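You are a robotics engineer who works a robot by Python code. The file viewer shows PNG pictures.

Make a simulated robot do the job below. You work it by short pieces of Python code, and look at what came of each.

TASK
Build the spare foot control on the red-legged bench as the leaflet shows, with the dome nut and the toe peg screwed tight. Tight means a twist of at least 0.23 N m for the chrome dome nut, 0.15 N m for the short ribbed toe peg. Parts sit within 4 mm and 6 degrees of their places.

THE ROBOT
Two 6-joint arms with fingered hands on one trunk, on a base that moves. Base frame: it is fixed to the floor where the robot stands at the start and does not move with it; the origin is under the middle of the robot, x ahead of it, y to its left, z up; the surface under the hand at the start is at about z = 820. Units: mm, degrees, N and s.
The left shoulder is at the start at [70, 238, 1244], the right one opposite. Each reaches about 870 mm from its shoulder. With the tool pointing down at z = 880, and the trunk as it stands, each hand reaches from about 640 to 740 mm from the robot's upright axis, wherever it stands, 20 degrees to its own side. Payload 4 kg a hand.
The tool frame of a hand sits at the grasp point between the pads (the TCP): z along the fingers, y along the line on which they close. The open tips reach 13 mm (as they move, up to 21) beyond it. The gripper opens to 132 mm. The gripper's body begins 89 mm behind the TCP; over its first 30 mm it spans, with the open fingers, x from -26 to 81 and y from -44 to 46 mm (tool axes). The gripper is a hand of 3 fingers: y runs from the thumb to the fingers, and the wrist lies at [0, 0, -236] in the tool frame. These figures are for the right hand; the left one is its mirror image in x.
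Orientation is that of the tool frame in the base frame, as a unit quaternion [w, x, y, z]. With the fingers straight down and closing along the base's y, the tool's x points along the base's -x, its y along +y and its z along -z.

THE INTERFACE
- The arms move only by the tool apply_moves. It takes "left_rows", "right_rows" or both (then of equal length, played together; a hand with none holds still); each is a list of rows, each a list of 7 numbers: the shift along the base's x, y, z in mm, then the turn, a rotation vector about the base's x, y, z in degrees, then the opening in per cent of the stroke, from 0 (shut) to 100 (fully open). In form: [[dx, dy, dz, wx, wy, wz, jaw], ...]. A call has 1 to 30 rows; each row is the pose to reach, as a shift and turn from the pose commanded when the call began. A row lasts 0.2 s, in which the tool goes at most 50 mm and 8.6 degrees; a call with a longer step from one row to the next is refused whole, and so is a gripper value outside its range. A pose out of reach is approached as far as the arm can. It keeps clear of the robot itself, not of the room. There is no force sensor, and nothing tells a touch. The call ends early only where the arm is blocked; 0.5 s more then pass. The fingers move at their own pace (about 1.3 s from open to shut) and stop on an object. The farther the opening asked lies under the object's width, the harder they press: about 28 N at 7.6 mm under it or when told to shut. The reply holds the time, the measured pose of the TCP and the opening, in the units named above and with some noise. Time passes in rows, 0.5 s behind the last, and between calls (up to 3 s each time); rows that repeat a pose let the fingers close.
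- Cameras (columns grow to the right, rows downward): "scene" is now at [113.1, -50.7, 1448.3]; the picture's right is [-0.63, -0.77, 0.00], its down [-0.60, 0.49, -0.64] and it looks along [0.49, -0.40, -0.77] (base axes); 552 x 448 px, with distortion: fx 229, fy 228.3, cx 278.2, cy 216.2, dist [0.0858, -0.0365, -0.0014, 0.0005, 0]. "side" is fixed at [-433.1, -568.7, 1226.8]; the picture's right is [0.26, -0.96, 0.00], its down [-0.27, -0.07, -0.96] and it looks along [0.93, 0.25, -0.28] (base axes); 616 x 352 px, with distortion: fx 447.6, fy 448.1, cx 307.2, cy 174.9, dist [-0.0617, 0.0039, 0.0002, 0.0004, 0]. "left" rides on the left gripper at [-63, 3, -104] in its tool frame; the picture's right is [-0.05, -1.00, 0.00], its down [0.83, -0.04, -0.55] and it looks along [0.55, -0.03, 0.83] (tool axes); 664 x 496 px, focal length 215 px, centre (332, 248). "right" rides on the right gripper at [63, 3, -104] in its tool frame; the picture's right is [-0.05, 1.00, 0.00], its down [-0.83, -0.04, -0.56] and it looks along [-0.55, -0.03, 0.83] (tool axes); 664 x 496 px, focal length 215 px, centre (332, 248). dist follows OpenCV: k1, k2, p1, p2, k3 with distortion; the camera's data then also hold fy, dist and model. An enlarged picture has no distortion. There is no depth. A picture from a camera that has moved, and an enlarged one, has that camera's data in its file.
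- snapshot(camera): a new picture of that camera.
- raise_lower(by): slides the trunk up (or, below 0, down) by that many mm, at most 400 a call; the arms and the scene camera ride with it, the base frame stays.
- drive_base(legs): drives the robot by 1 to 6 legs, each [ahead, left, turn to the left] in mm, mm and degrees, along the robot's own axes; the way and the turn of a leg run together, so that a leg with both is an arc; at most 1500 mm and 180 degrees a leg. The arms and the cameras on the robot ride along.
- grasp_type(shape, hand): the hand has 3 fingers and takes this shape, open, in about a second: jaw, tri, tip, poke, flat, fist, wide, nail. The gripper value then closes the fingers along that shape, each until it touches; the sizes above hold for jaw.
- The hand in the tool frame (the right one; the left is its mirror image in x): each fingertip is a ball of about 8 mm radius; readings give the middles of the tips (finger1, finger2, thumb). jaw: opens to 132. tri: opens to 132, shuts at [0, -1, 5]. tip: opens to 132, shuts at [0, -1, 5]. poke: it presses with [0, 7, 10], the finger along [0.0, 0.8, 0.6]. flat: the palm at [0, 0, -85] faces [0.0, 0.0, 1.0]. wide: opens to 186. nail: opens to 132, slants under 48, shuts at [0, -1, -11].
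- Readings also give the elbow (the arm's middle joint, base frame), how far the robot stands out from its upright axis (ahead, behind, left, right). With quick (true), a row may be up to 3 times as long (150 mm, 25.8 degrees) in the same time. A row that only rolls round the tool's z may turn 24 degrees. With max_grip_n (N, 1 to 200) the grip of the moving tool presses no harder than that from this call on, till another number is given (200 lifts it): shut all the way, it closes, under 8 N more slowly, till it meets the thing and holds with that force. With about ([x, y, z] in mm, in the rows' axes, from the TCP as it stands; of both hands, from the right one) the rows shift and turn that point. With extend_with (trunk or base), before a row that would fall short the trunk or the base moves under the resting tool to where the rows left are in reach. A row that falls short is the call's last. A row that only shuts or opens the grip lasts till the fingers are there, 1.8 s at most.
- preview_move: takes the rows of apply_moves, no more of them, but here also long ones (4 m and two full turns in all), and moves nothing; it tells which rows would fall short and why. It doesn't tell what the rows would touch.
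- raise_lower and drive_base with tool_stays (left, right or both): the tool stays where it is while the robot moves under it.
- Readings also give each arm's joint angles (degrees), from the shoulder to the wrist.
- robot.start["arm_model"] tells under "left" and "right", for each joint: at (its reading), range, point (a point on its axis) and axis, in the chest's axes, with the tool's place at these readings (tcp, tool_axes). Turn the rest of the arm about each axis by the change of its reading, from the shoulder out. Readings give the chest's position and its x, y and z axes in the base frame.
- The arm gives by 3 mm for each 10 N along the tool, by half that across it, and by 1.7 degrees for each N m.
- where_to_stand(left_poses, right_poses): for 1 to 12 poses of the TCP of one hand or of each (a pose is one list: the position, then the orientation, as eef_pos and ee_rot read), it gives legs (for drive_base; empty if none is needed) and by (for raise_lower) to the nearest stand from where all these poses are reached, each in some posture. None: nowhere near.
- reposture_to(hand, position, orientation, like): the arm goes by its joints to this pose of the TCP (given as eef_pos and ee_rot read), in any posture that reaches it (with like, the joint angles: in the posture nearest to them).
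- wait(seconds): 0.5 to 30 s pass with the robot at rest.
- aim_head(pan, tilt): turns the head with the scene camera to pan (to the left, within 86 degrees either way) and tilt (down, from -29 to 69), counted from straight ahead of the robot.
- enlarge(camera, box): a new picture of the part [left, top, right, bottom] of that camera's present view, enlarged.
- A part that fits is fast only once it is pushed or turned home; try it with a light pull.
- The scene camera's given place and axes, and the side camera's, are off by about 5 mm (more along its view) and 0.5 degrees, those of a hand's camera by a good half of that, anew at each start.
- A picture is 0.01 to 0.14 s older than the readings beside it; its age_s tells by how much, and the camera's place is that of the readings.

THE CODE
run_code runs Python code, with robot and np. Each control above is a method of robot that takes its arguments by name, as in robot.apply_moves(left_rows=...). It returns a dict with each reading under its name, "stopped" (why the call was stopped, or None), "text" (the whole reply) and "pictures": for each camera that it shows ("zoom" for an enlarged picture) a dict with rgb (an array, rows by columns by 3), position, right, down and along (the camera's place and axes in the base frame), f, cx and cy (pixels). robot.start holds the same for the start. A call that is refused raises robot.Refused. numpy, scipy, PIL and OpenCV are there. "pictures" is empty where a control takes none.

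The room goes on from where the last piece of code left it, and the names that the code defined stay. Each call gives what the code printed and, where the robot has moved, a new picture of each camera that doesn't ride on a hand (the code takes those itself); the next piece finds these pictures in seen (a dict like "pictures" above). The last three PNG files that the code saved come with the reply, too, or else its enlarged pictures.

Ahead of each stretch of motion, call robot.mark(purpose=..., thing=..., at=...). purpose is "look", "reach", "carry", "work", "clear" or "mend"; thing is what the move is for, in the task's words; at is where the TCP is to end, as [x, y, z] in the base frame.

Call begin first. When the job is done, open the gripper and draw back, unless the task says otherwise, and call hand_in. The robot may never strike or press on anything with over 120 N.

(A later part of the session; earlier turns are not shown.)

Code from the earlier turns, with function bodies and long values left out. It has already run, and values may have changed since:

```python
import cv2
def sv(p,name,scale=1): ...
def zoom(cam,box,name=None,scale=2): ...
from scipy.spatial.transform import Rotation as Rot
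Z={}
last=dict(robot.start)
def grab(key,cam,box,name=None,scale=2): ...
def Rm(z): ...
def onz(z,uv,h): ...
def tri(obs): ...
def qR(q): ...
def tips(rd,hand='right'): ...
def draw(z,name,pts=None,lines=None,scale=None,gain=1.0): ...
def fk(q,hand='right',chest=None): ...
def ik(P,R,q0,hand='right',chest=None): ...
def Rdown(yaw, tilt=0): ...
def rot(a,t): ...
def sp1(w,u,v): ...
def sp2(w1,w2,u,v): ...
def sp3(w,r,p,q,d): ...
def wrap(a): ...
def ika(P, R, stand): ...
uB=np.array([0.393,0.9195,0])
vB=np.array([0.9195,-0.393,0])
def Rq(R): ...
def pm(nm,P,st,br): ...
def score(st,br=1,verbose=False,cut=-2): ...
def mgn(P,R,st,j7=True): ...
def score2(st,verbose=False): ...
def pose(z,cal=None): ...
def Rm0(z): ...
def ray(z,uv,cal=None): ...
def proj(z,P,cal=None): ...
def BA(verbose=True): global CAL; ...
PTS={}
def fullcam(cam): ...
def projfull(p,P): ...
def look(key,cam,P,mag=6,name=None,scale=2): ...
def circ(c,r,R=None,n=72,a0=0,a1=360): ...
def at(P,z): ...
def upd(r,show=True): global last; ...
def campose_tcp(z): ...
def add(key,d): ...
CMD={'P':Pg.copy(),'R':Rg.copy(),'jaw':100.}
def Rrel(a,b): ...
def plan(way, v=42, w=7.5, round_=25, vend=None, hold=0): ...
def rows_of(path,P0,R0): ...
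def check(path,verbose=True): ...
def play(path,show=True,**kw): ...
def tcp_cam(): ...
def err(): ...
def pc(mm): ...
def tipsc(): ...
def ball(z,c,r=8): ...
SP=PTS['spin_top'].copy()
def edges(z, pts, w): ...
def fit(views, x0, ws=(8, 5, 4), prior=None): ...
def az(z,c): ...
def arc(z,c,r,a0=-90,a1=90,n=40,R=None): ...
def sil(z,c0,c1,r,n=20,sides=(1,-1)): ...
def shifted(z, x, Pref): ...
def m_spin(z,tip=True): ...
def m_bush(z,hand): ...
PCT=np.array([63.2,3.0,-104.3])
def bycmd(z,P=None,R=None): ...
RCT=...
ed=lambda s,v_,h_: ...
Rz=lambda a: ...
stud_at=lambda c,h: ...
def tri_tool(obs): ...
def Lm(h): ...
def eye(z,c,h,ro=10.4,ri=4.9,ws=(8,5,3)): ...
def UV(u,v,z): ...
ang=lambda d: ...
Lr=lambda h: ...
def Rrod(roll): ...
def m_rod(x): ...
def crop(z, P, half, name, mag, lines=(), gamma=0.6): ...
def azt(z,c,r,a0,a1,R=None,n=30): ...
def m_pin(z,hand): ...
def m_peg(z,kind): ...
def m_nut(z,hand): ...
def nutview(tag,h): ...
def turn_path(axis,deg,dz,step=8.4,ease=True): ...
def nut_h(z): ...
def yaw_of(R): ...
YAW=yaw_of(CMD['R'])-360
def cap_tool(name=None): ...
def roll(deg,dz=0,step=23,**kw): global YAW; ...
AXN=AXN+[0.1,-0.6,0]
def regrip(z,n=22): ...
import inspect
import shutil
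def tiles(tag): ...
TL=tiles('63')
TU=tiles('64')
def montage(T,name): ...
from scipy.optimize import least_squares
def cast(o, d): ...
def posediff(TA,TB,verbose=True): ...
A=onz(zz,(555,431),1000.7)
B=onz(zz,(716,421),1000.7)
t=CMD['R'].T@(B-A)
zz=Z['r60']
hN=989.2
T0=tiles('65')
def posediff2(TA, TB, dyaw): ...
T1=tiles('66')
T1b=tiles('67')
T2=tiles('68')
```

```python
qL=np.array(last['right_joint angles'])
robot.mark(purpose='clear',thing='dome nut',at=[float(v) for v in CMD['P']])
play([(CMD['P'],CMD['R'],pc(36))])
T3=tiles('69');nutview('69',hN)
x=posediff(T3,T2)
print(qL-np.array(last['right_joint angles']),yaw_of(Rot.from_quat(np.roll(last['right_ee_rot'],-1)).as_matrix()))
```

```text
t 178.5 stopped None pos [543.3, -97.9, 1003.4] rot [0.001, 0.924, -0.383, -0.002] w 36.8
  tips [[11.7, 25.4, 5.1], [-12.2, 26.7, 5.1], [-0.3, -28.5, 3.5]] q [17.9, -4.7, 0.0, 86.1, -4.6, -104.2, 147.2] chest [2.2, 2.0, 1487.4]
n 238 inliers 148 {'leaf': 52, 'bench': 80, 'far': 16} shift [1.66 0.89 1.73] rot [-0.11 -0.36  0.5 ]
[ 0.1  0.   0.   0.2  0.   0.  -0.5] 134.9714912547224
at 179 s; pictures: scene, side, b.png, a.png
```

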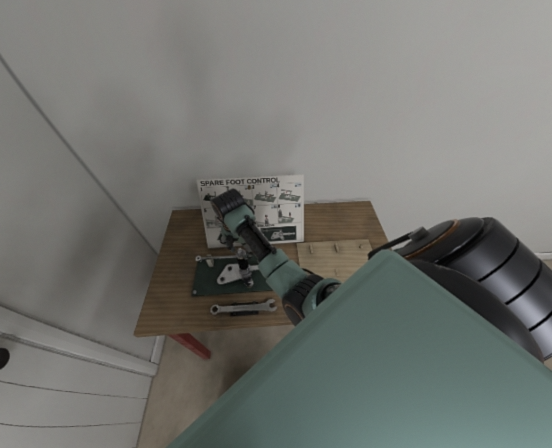

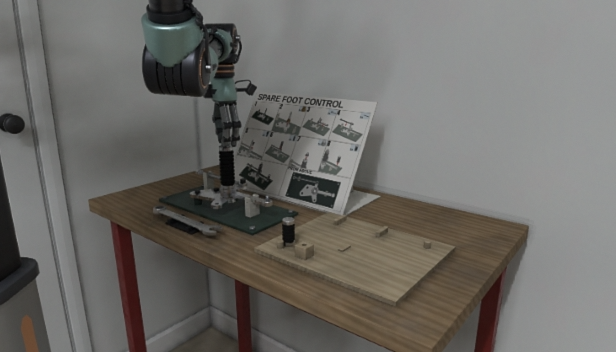

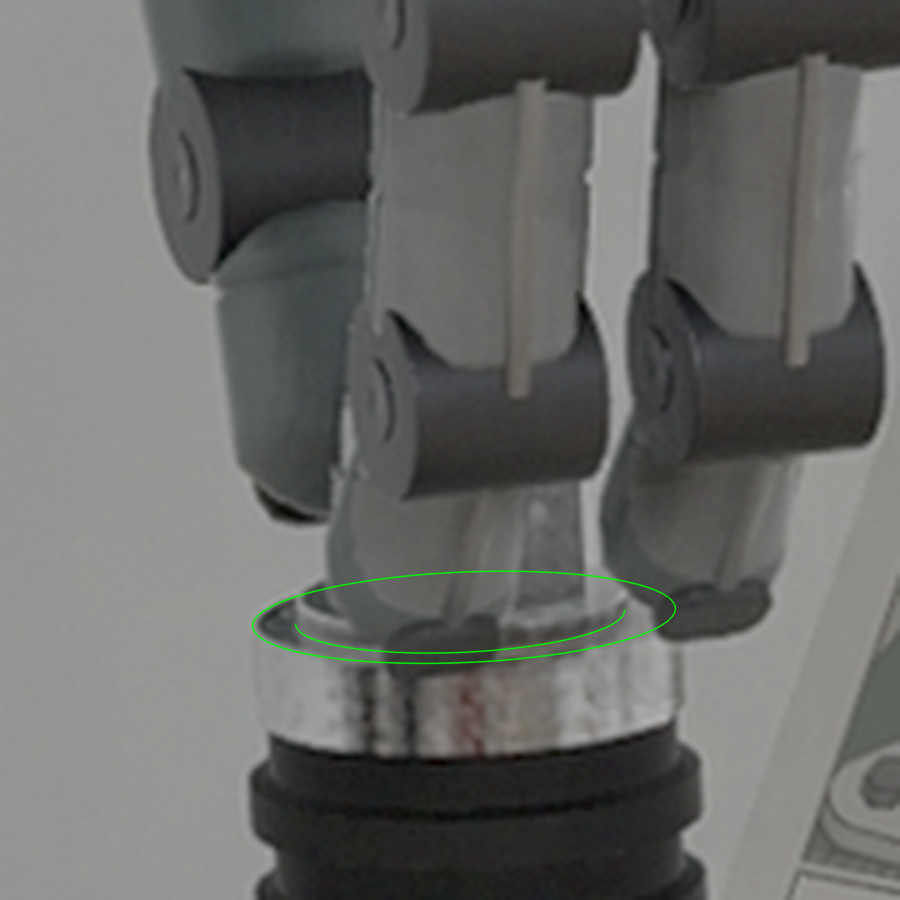

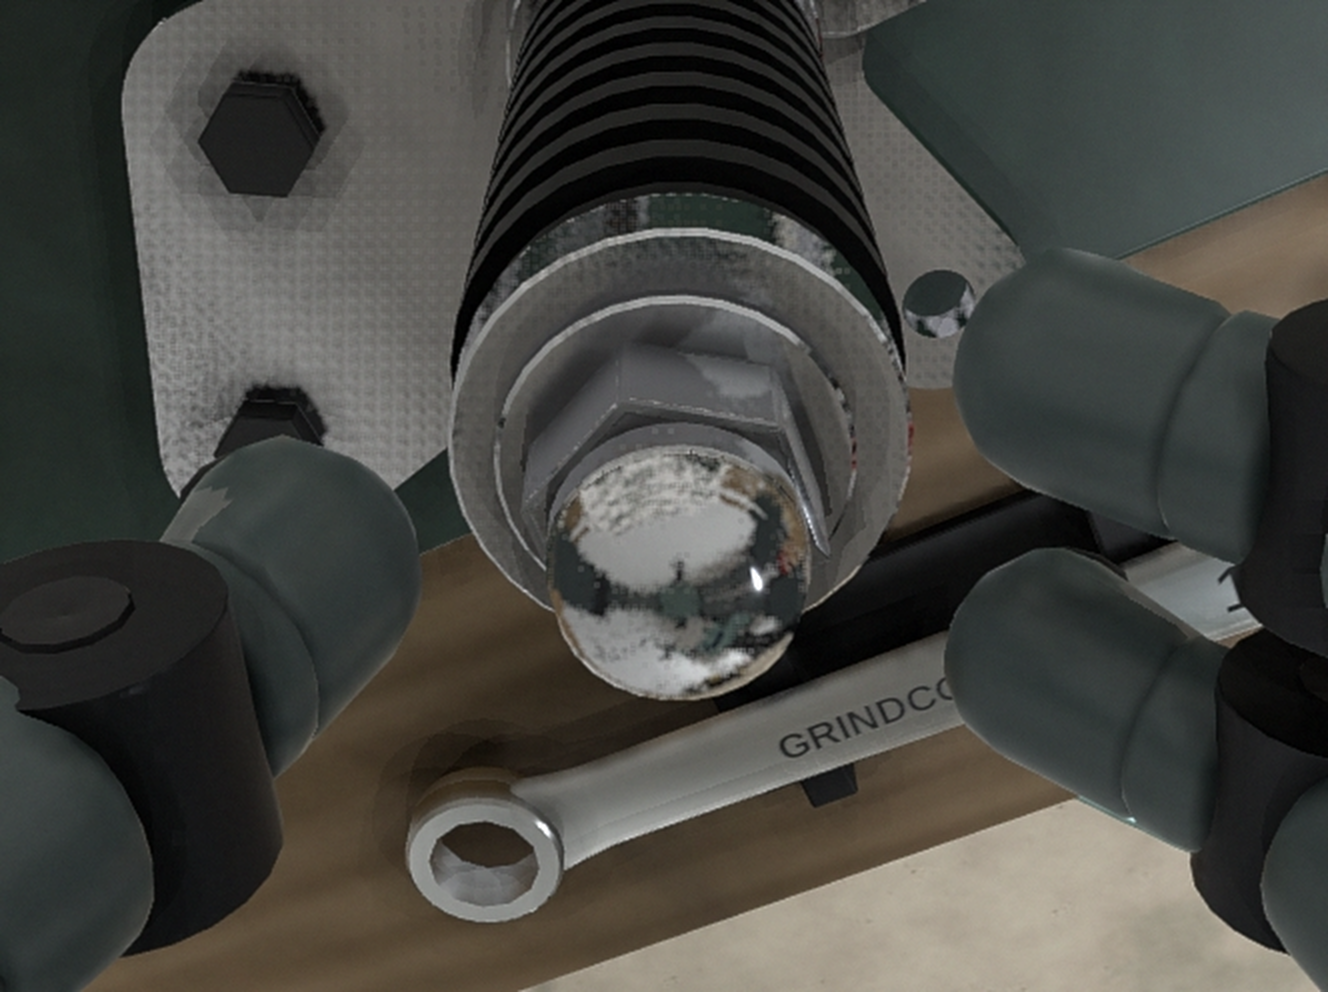

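```python
zz=Z['r69'];A=onz(zz,(616,404),1000.7);B=onz(zz,(778,428),1000.7);print('hex edge now',np.degrees(np.arctan2(*(B-A)[1::-1])),'before',np.degrees(np.arctan2(-107.47+102.25,542.56-551.76)))
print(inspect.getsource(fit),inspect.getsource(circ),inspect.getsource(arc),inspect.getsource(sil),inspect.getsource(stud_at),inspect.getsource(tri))
TP=np.array([370,-310.6,888.]);ST=stud_at(SP,878.8);print(ST,PTS['toe_top'])
z=bycmd(look('r70a','right',at(TP,862),6));draw(z,'a.png',lines=[circ(TP,12),circ(at(TP,832.1),12)],gain=1.5)
z=bycmd(look('r70b','right',at(ST,882),6));draw(z,'b.png',lines=[circ(ST,11.5),circ(at(ST,889.5),4)],gain=1.5)
z=look('sd70','side',at((TP+ST)/2,865),6);draw(z,'c.png',lines=[circ(TP,12),circ(at(TP,832.1),12),circ(ST,11.5),circ(at(ST,889.5),4)],gain=1.5)
```

```text
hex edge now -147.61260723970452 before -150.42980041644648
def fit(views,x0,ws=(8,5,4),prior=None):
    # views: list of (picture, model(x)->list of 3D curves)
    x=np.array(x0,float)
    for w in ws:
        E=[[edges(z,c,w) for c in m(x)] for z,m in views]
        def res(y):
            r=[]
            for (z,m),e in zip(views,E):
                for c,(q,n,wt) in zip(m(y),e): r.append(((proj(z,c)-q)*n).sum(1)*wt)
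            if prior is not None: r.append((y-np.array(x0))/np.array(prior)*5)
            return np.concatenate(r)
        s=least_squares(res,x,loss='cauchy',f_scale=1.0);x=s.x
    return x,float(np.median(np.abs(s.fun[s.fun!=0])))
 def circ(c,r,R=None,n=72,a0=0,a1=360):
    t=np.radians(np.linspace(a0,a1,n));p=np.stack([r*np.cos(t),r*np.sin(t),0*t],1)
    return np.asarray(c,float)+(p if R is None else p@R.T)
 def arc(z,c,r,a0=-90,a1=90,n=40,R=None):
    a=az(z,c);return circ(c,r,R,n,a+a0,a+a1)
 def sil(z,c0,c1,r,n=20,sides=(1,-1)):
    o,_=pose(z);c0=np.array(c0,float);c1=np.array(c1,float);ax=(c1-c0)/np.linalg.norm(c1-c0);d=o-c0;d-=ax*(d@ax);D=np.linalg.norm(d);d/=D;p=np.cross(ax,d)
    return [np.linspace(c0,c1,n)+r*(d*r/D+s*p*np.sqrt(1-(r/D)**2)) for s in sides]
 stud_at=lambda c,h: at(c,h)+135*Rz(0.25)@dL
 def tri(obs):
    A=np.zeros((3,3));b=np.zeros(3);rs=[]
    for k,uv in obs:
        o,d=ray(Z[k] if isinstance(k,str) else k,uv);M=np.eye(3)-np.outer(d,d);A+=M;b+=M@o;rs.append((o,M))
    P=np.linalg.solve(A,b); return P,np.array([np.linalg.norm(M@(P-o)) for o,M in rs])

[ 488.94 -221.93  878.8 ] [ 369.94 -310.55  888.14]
at 179 s; pictures: a.png, b.png, c.png
```

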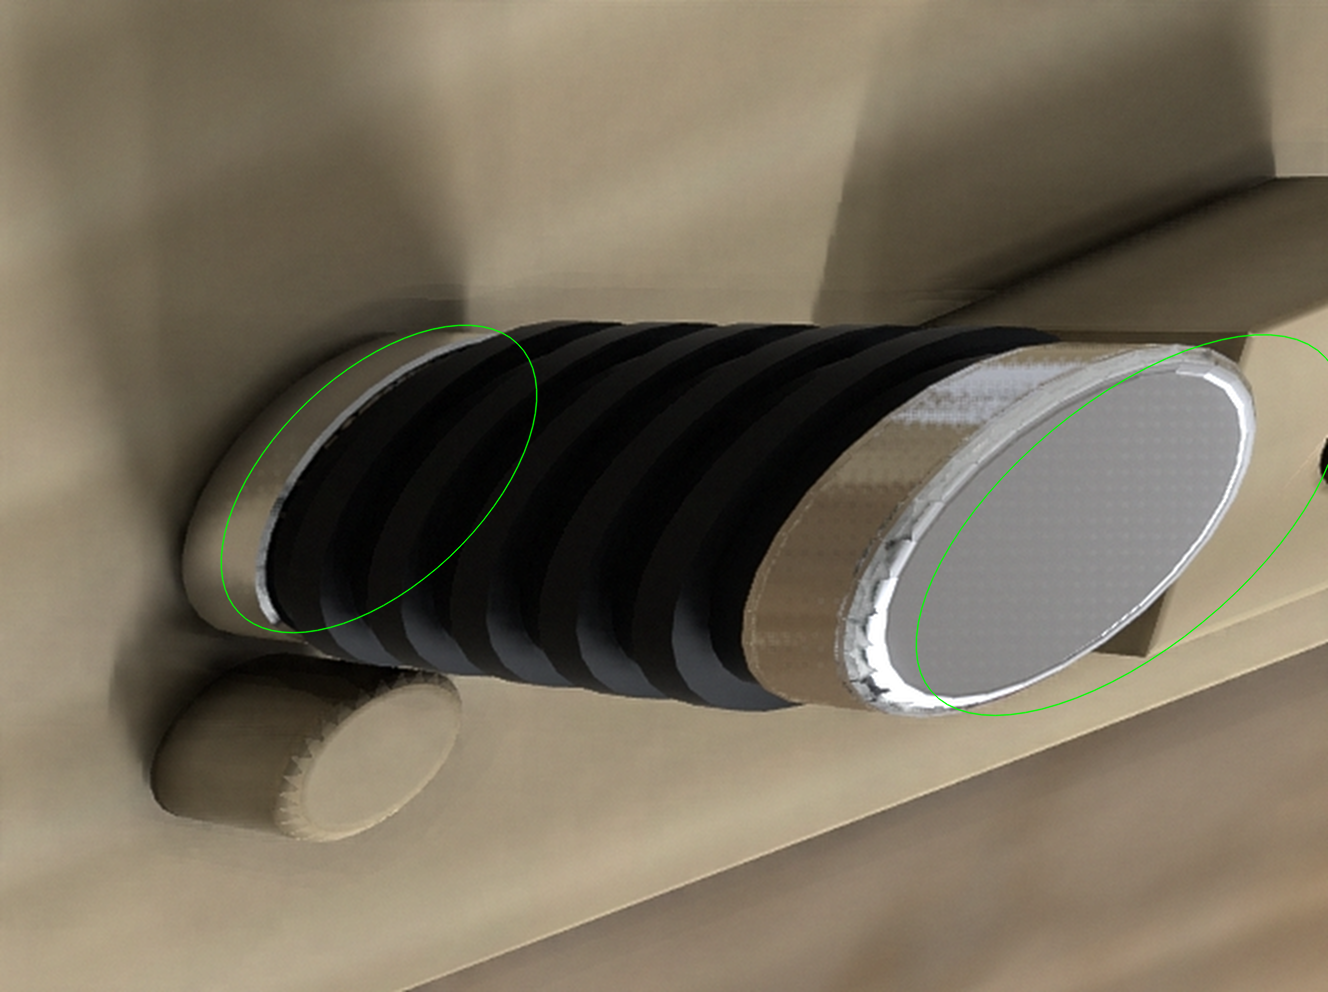

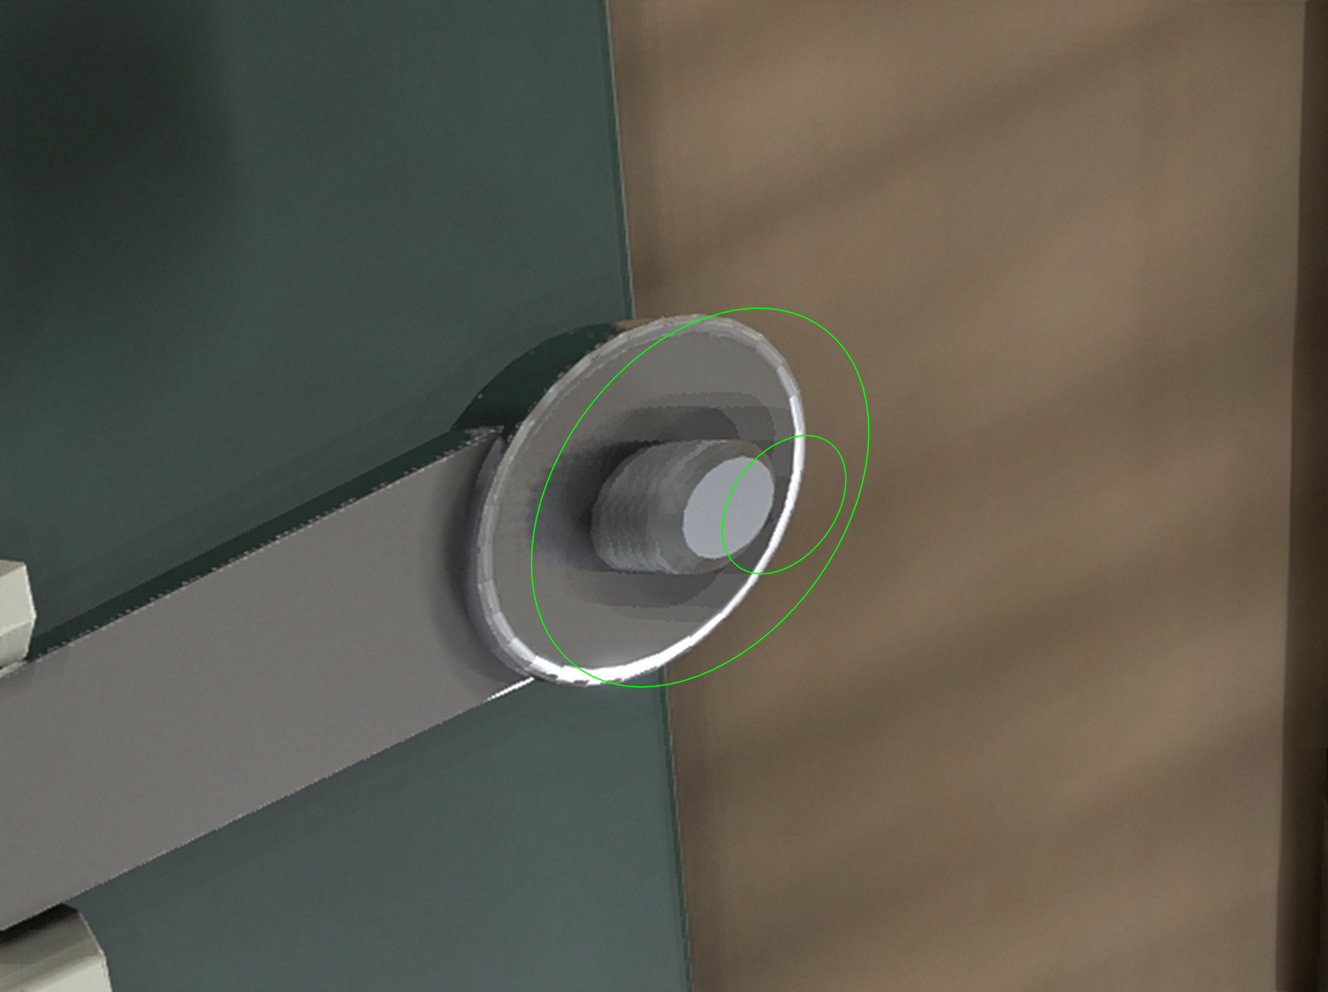

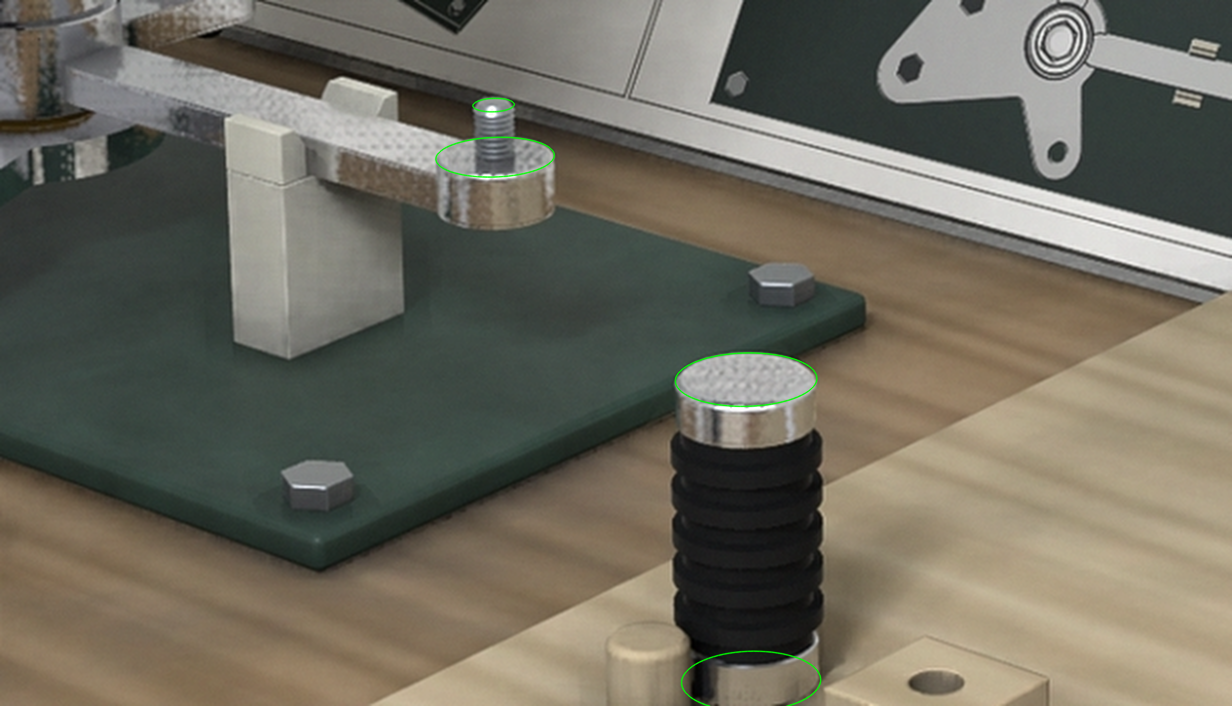

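```python
Rg=Rdown(25);G=at(TP,878)-Rg@np.array([0,2,0.])+[0.7,1.2,0]
way=[(at(AXN,1038),Rdown(-213),pc(42)),([480,-175,1022],Rdown(-125),pc(46)),([400,-273,970],Rdown(-35),pc(46)),(at(G,935),Rdown(12),pc(46)),(at(G,910),Rg,pc(46))]
path=plan(way,v=[20,42,42,30,16],w=8.3,hold=0)
check(path)
print([ (np.round(p[0]).tolist()) for p in path[:12]])
```

```text
rows 33 worst margin (3.8, 9, array([   9.75,    2.5 ,    0.  ,  101.37,    2.67, -111.19,   76.95])) end q [-22.72  32.55   0.   104.65  30.32 -79.88 -95.21] max step 9.4
[[543.0, -96.0, 1007.0], [543.0, -96.0, 1021.0], [541.0, -99.0, 1033.0], [536.0, -105.0, 1036.0], [530.0, -112.0, 1035.0], [525.0, -119.0, 1033.0], [519.0, -127.0, 1032.0], [513.0, -134.0, 1030.0], [507.0, -141.0, 1029.0], [501.0, -149.0, 1027.0], [495.0, -156.0, 1026.0], [489.0, -163.0, 1024.0]]
at 179 s; pictures: none, as the robot has not moved
```

```python
robot.mark(purpose='reach',thing='toe peg',at=[float(v) for v in G])
play(path);YAW=25
z=bycmd(look('r71','right',at(TP,872),4));draw(z,'a.png',lines=[circ(TP,12),circ(at(TP,832.1),12)],gain=1.5)
z=look('sd71','side',at(TP,880),6);draw(z,'b.png',lines=[circ(TP,12),circ(at(TP,832.1),12)]+[circ(CMD['P']+CMD['R']@np.array(t),8) for t in last['right_fingertips']],gain=1.5)
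z=look('sd71n','side',at(SP,1003),6);Z['sd71c']=crop(z,at(SP,1000),70,'c.png',7)
```

```text
t 186.4 stopped None pos [370.1, -311.8, 911.6] rot [-0.001, -0.216, 0.976, 0.0] w 45.4
  tips [[12.2, 30.7, 5.1], [-12.4, 29.9, 5.5], [-0.3, -31.9, 4.3]] q [-22.6, 32.5, 0.0, 104.9, 30.3, -80.2, -95.0] chest [1.8, 0.2, 1487.3]
at 186 s; pictures: scene, side, a.png, b.png, c.png
```

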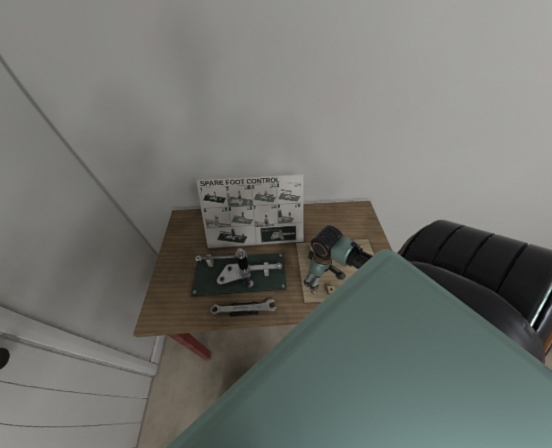

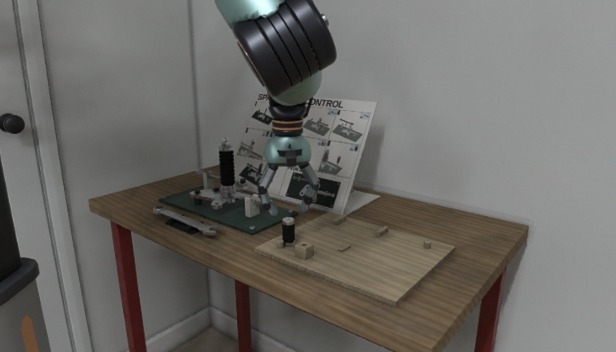

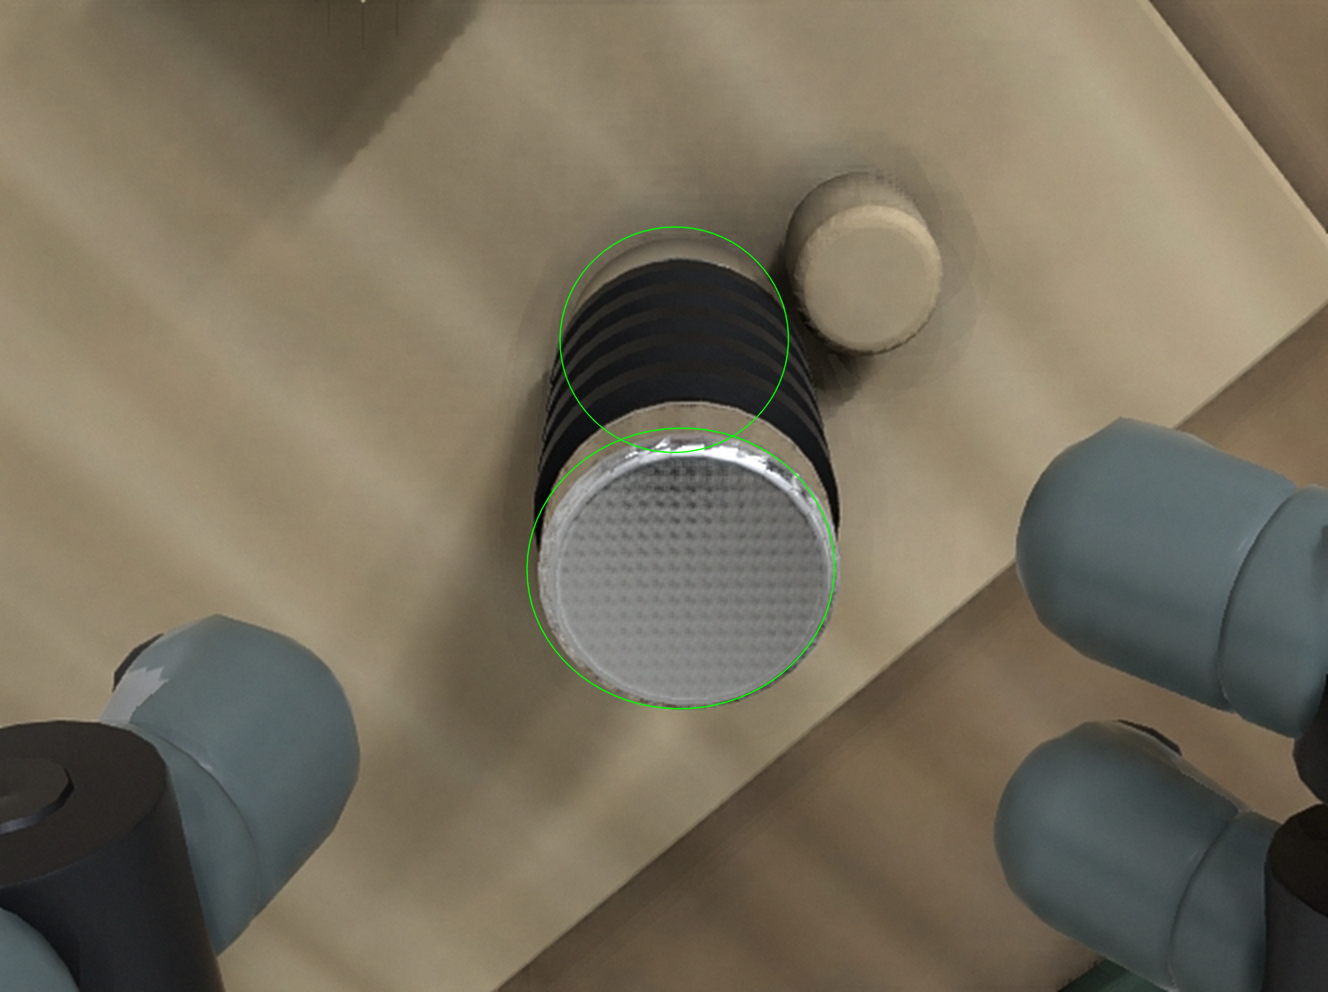

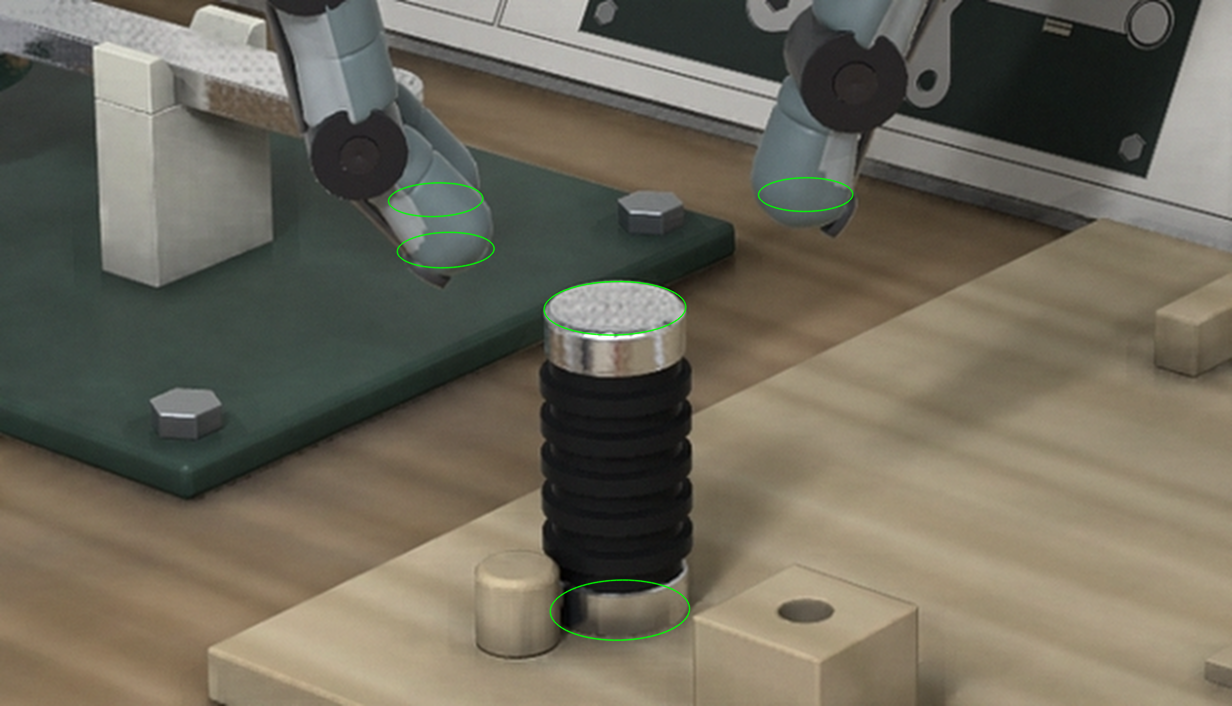

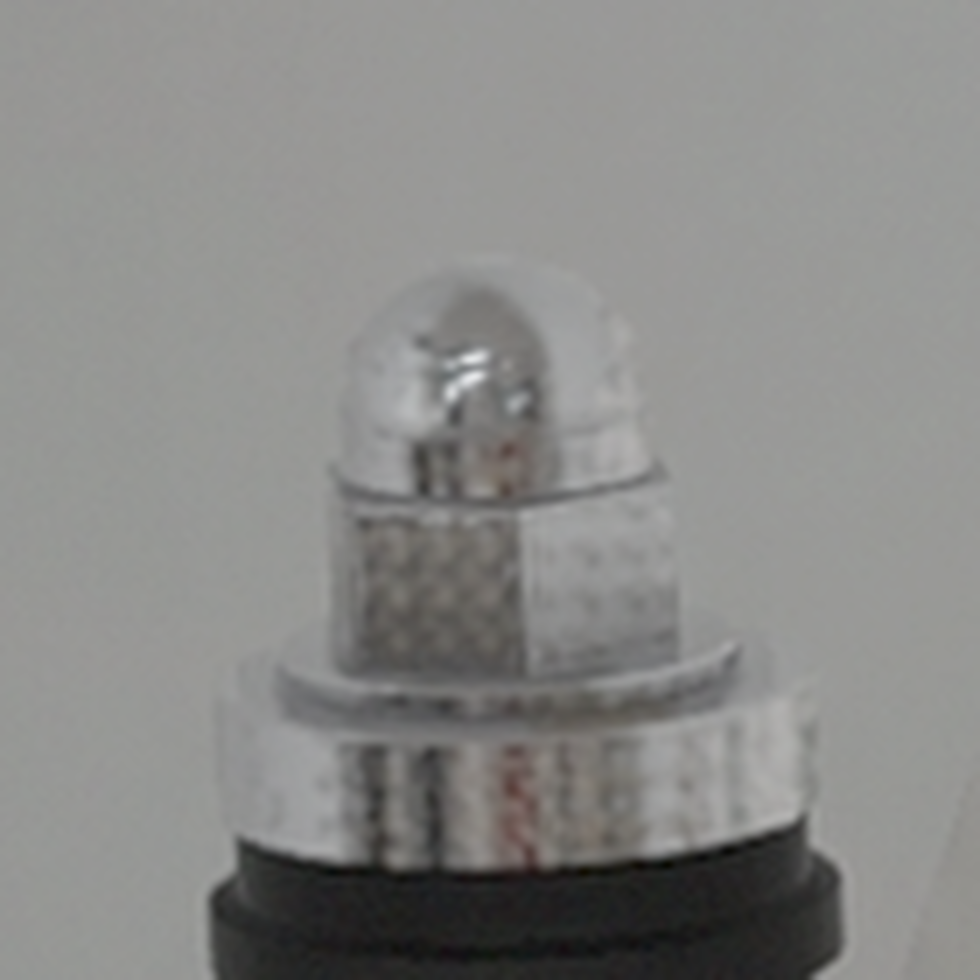

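```python
G2=at(CMD['P'],877)+Rg@np.array([0.5,-1.2,0])
robot.mark(purpose='reach',thing='toe peg',at=[float(v) for v in G2])
path=plan([(G2,Rg,pc(33))],v=14)+[(G2,Rg,0)]
play(path,max_grip_n=22)
z=bycmd(look('r72','right',at(TP,866),3));draw(z,'a.png',lines=[circ(TP,12),circ(at(TP,832.1),12)],gain=1.5)
z=look('sd72','side',at(TP,870),6);draw(z,'b.png',lines=[circ(TP,12),circ(at(TP,832.1),12)],gain=1.5)
```

```text
t 188.6 stopped None pos [371.9, -313.1, 877.4] rot [-0.001, -0.216, 0.976, 0.0] w 18.1
  tips [[11.9, 18.4, 5.1], [-12.7, 16.9, 5.0], [0.4, -15.6, 3.9]] q [-20.8, 28.5, 0.0, 98.3, 27.4, -76.6, -99.0] chest [1.9, 0.1, 1487.2]
at 189 s; pictures: scene, side, a.png, b.png
```

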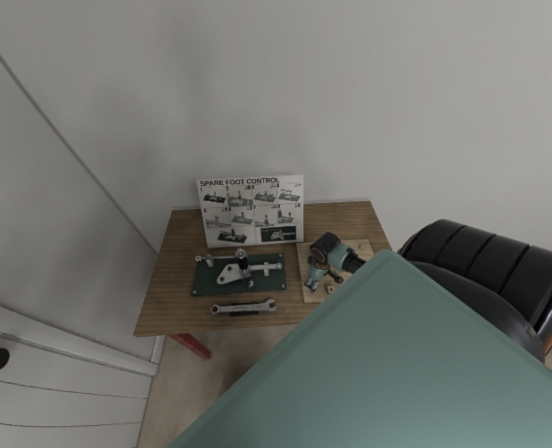

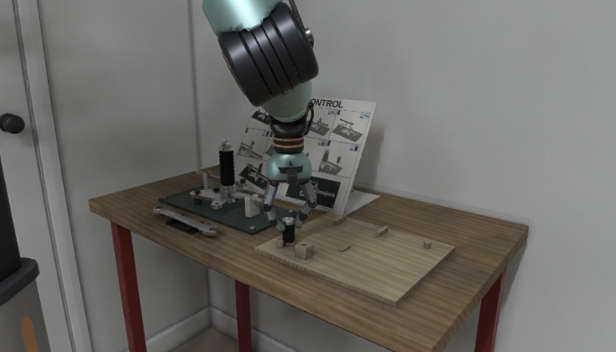

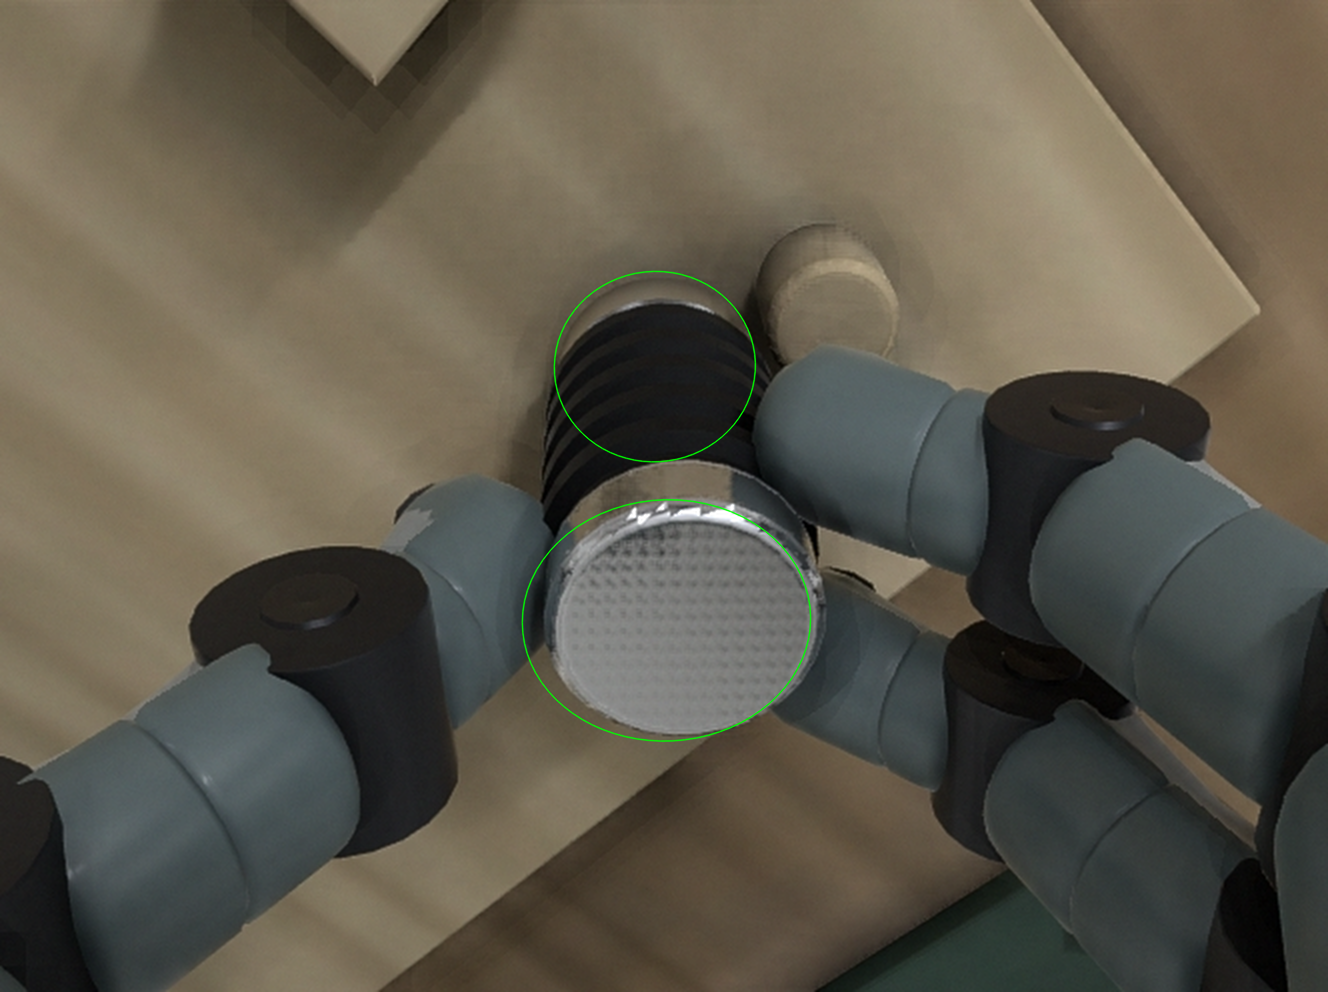

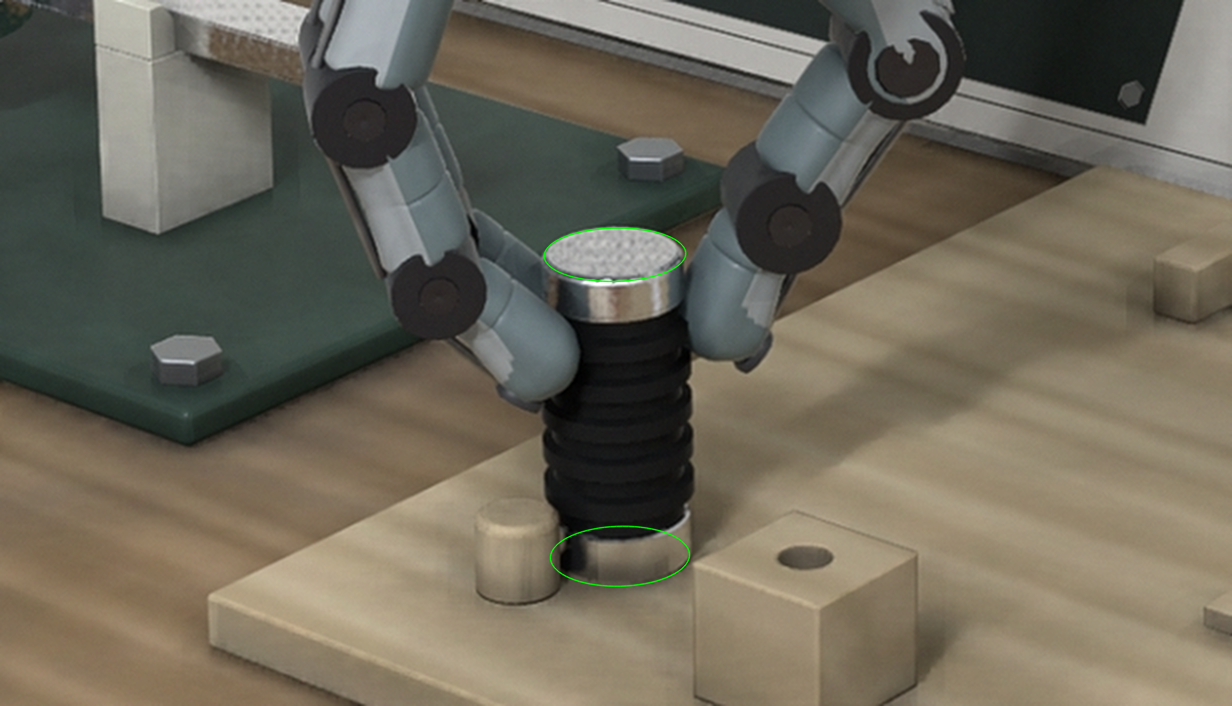

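```python
Rs=Rdown(88);S=at(ST,942.5)-Rs@np.array([0.2,2.3,0])+[0.7,1.6,0]
robot.mark(purpose='carry',thing='toe peg',at=[float(v) for v in at(S,931)])
way=[(at(CMD['P'],905),Rdown(27),None),([400,-290,945],Rdown(44),None),([470,-236,955],Rdown(79),None),(S,Rs,None)]
path=plan(way,v=[14,30,30,12],w=8,hold=0);check(path)
play(path);YAW=88
def pegviews(tag,P):
    z=bycmd(look('r'+tag,'right',P+[0,0,12],3));draw(z,'a.png',gain=1.5)
    z=look('sd'+tag,'side',P+[0,0,15],6);draw(z,'b.png',lines=[circ(ST,11.5)],gain=1.5)
    Z['sd'+tag+'c']=crop(z,at(ST,889),70,'c.png',7)
pegviews('73',at(ST,897))
```

```text
rows 13 worst margin (6.3, 12, array([   3.47,   13.42,    0.  ,   91.84,   13.48,  -95.33, -165.72])) end q [   3.47   13.42    0.     91.84   13.48  -95.33 -165.72] max step 9.6
t 191.6 stopped None pos [493.4, -221.3, 943.3] rot [-0.001, -0.694, 0.72, -0.002] w 17.9
  tips [[12.0, 16.9, 5.0], [-12.4, 15.9, 5.2], [0.2, -14.8, 3.0]] q [3.1, 13.6, 0.0, 92.5, 13.5, -95.4, -165.5] chest [1.5, 0.5, 1487.6]
at 192 s; pictures: scene, side, a.png, b.png, c.png
```

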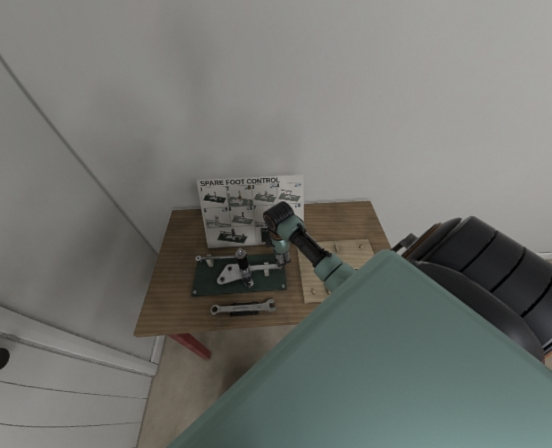

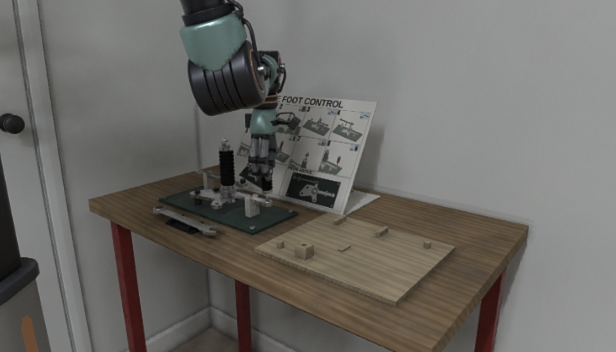

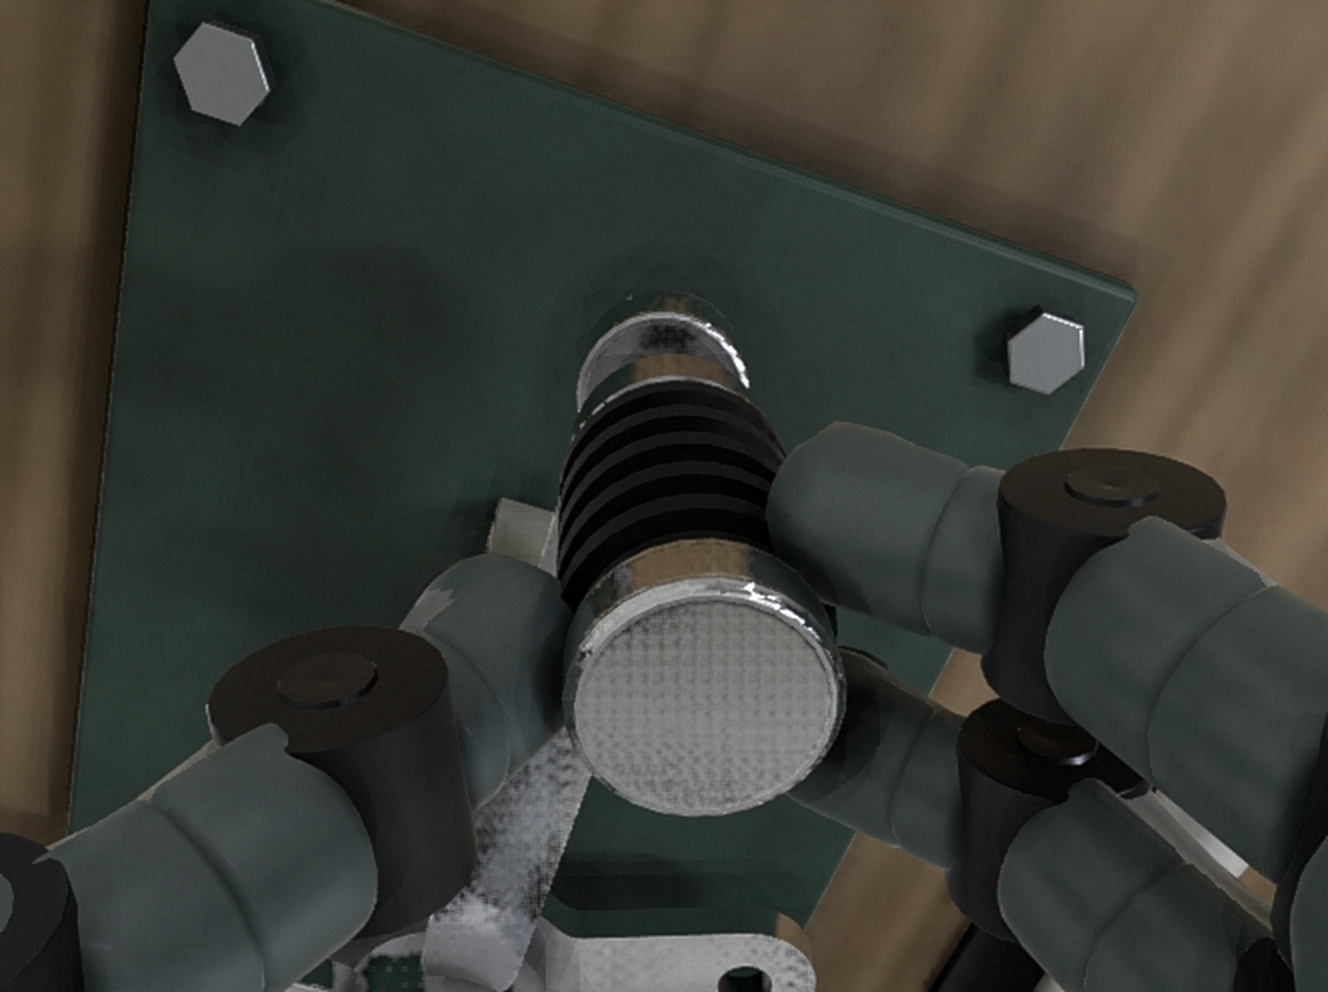

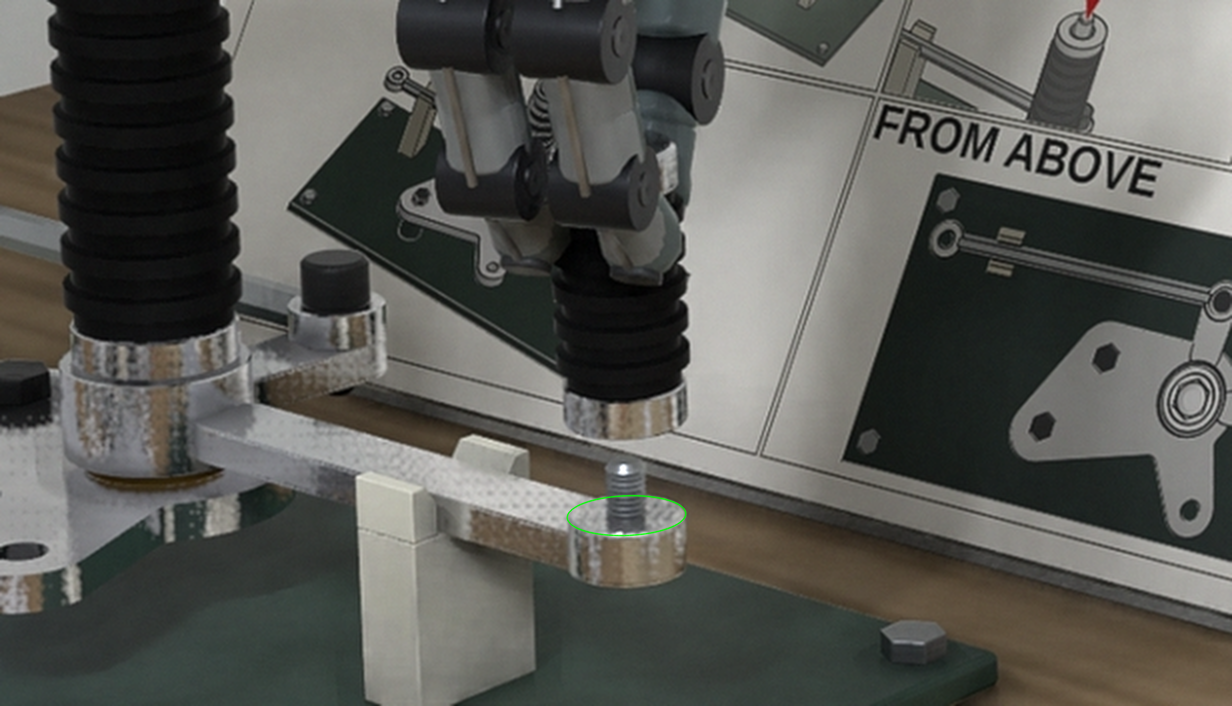

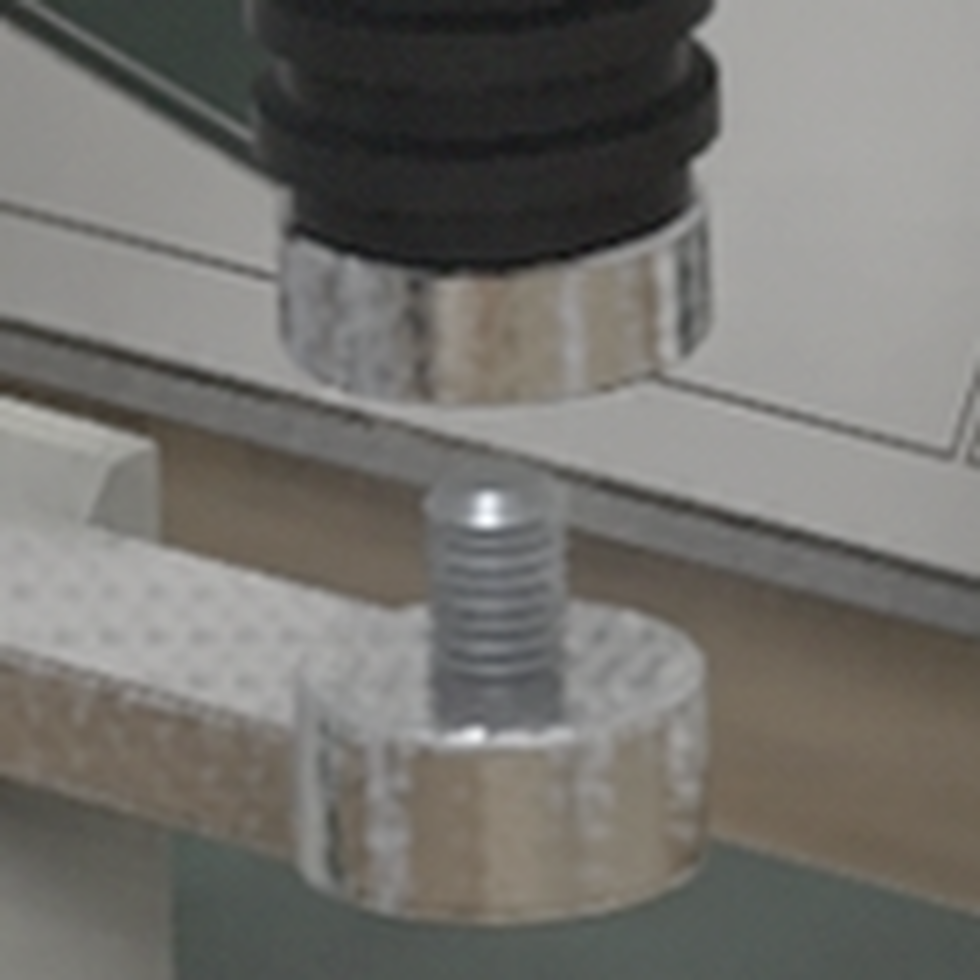

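```python
z=bycmd(look('r74','right',at(ST,893),6))
zs=Z['sd73c']
# side camera: boss and peg's lower rim
xb,e=fit([(zs,lambda x:[circ([ST[0]+x[0]*-0.35,ST[1]+x[0]*0.94,x[1]],x[2],a0=110,a1=380)]+sil(zs,[ST[0]+x[0]*-0.35,ST[1]+x[0]*0.94,870],[ST[0]+x[0]*-0.35,ST[1]+x[0]*0.94,877],x[2],sides=(1,)))],[0,878.8,11.5],ws=(10,6,5));print('boss side',xb,e)
def pegm(x):
    c=np.array([ST[0]+x[0]*-0.35,ST[1]+x[0]*0.94,x[1]]);return [arc(zs,c,x[2],-80,80)]+sil(zs,c+[0,0,1],c+[0,0,6],x[2])
xp,e=fit([(zs,pegm)],[0,898.5,12],ws=(12,6,5));print('peg side',xp,e)
d=dict(zs);d['rgb']=255*(zs['rgb']/255.)**0.6;draw(d,'c.png',lines=pegm(xp)+[circ([ST[0]+xb[0]*-0.35,ST[1]+xb[0]*0.94,xb[1]],xb[2])])
draw(z,'a.png',lines=[circ(ST,11.5),circ(at(ST,xp[1]),12)],gain=1.8)
```

```text
boss side [  0.13 878.75  11.63] 0.5204330109768773
peg side [ -0.31 898.34  11.81] 0.34974227625961324
at 192 s; pictures: c.png, a.png
```

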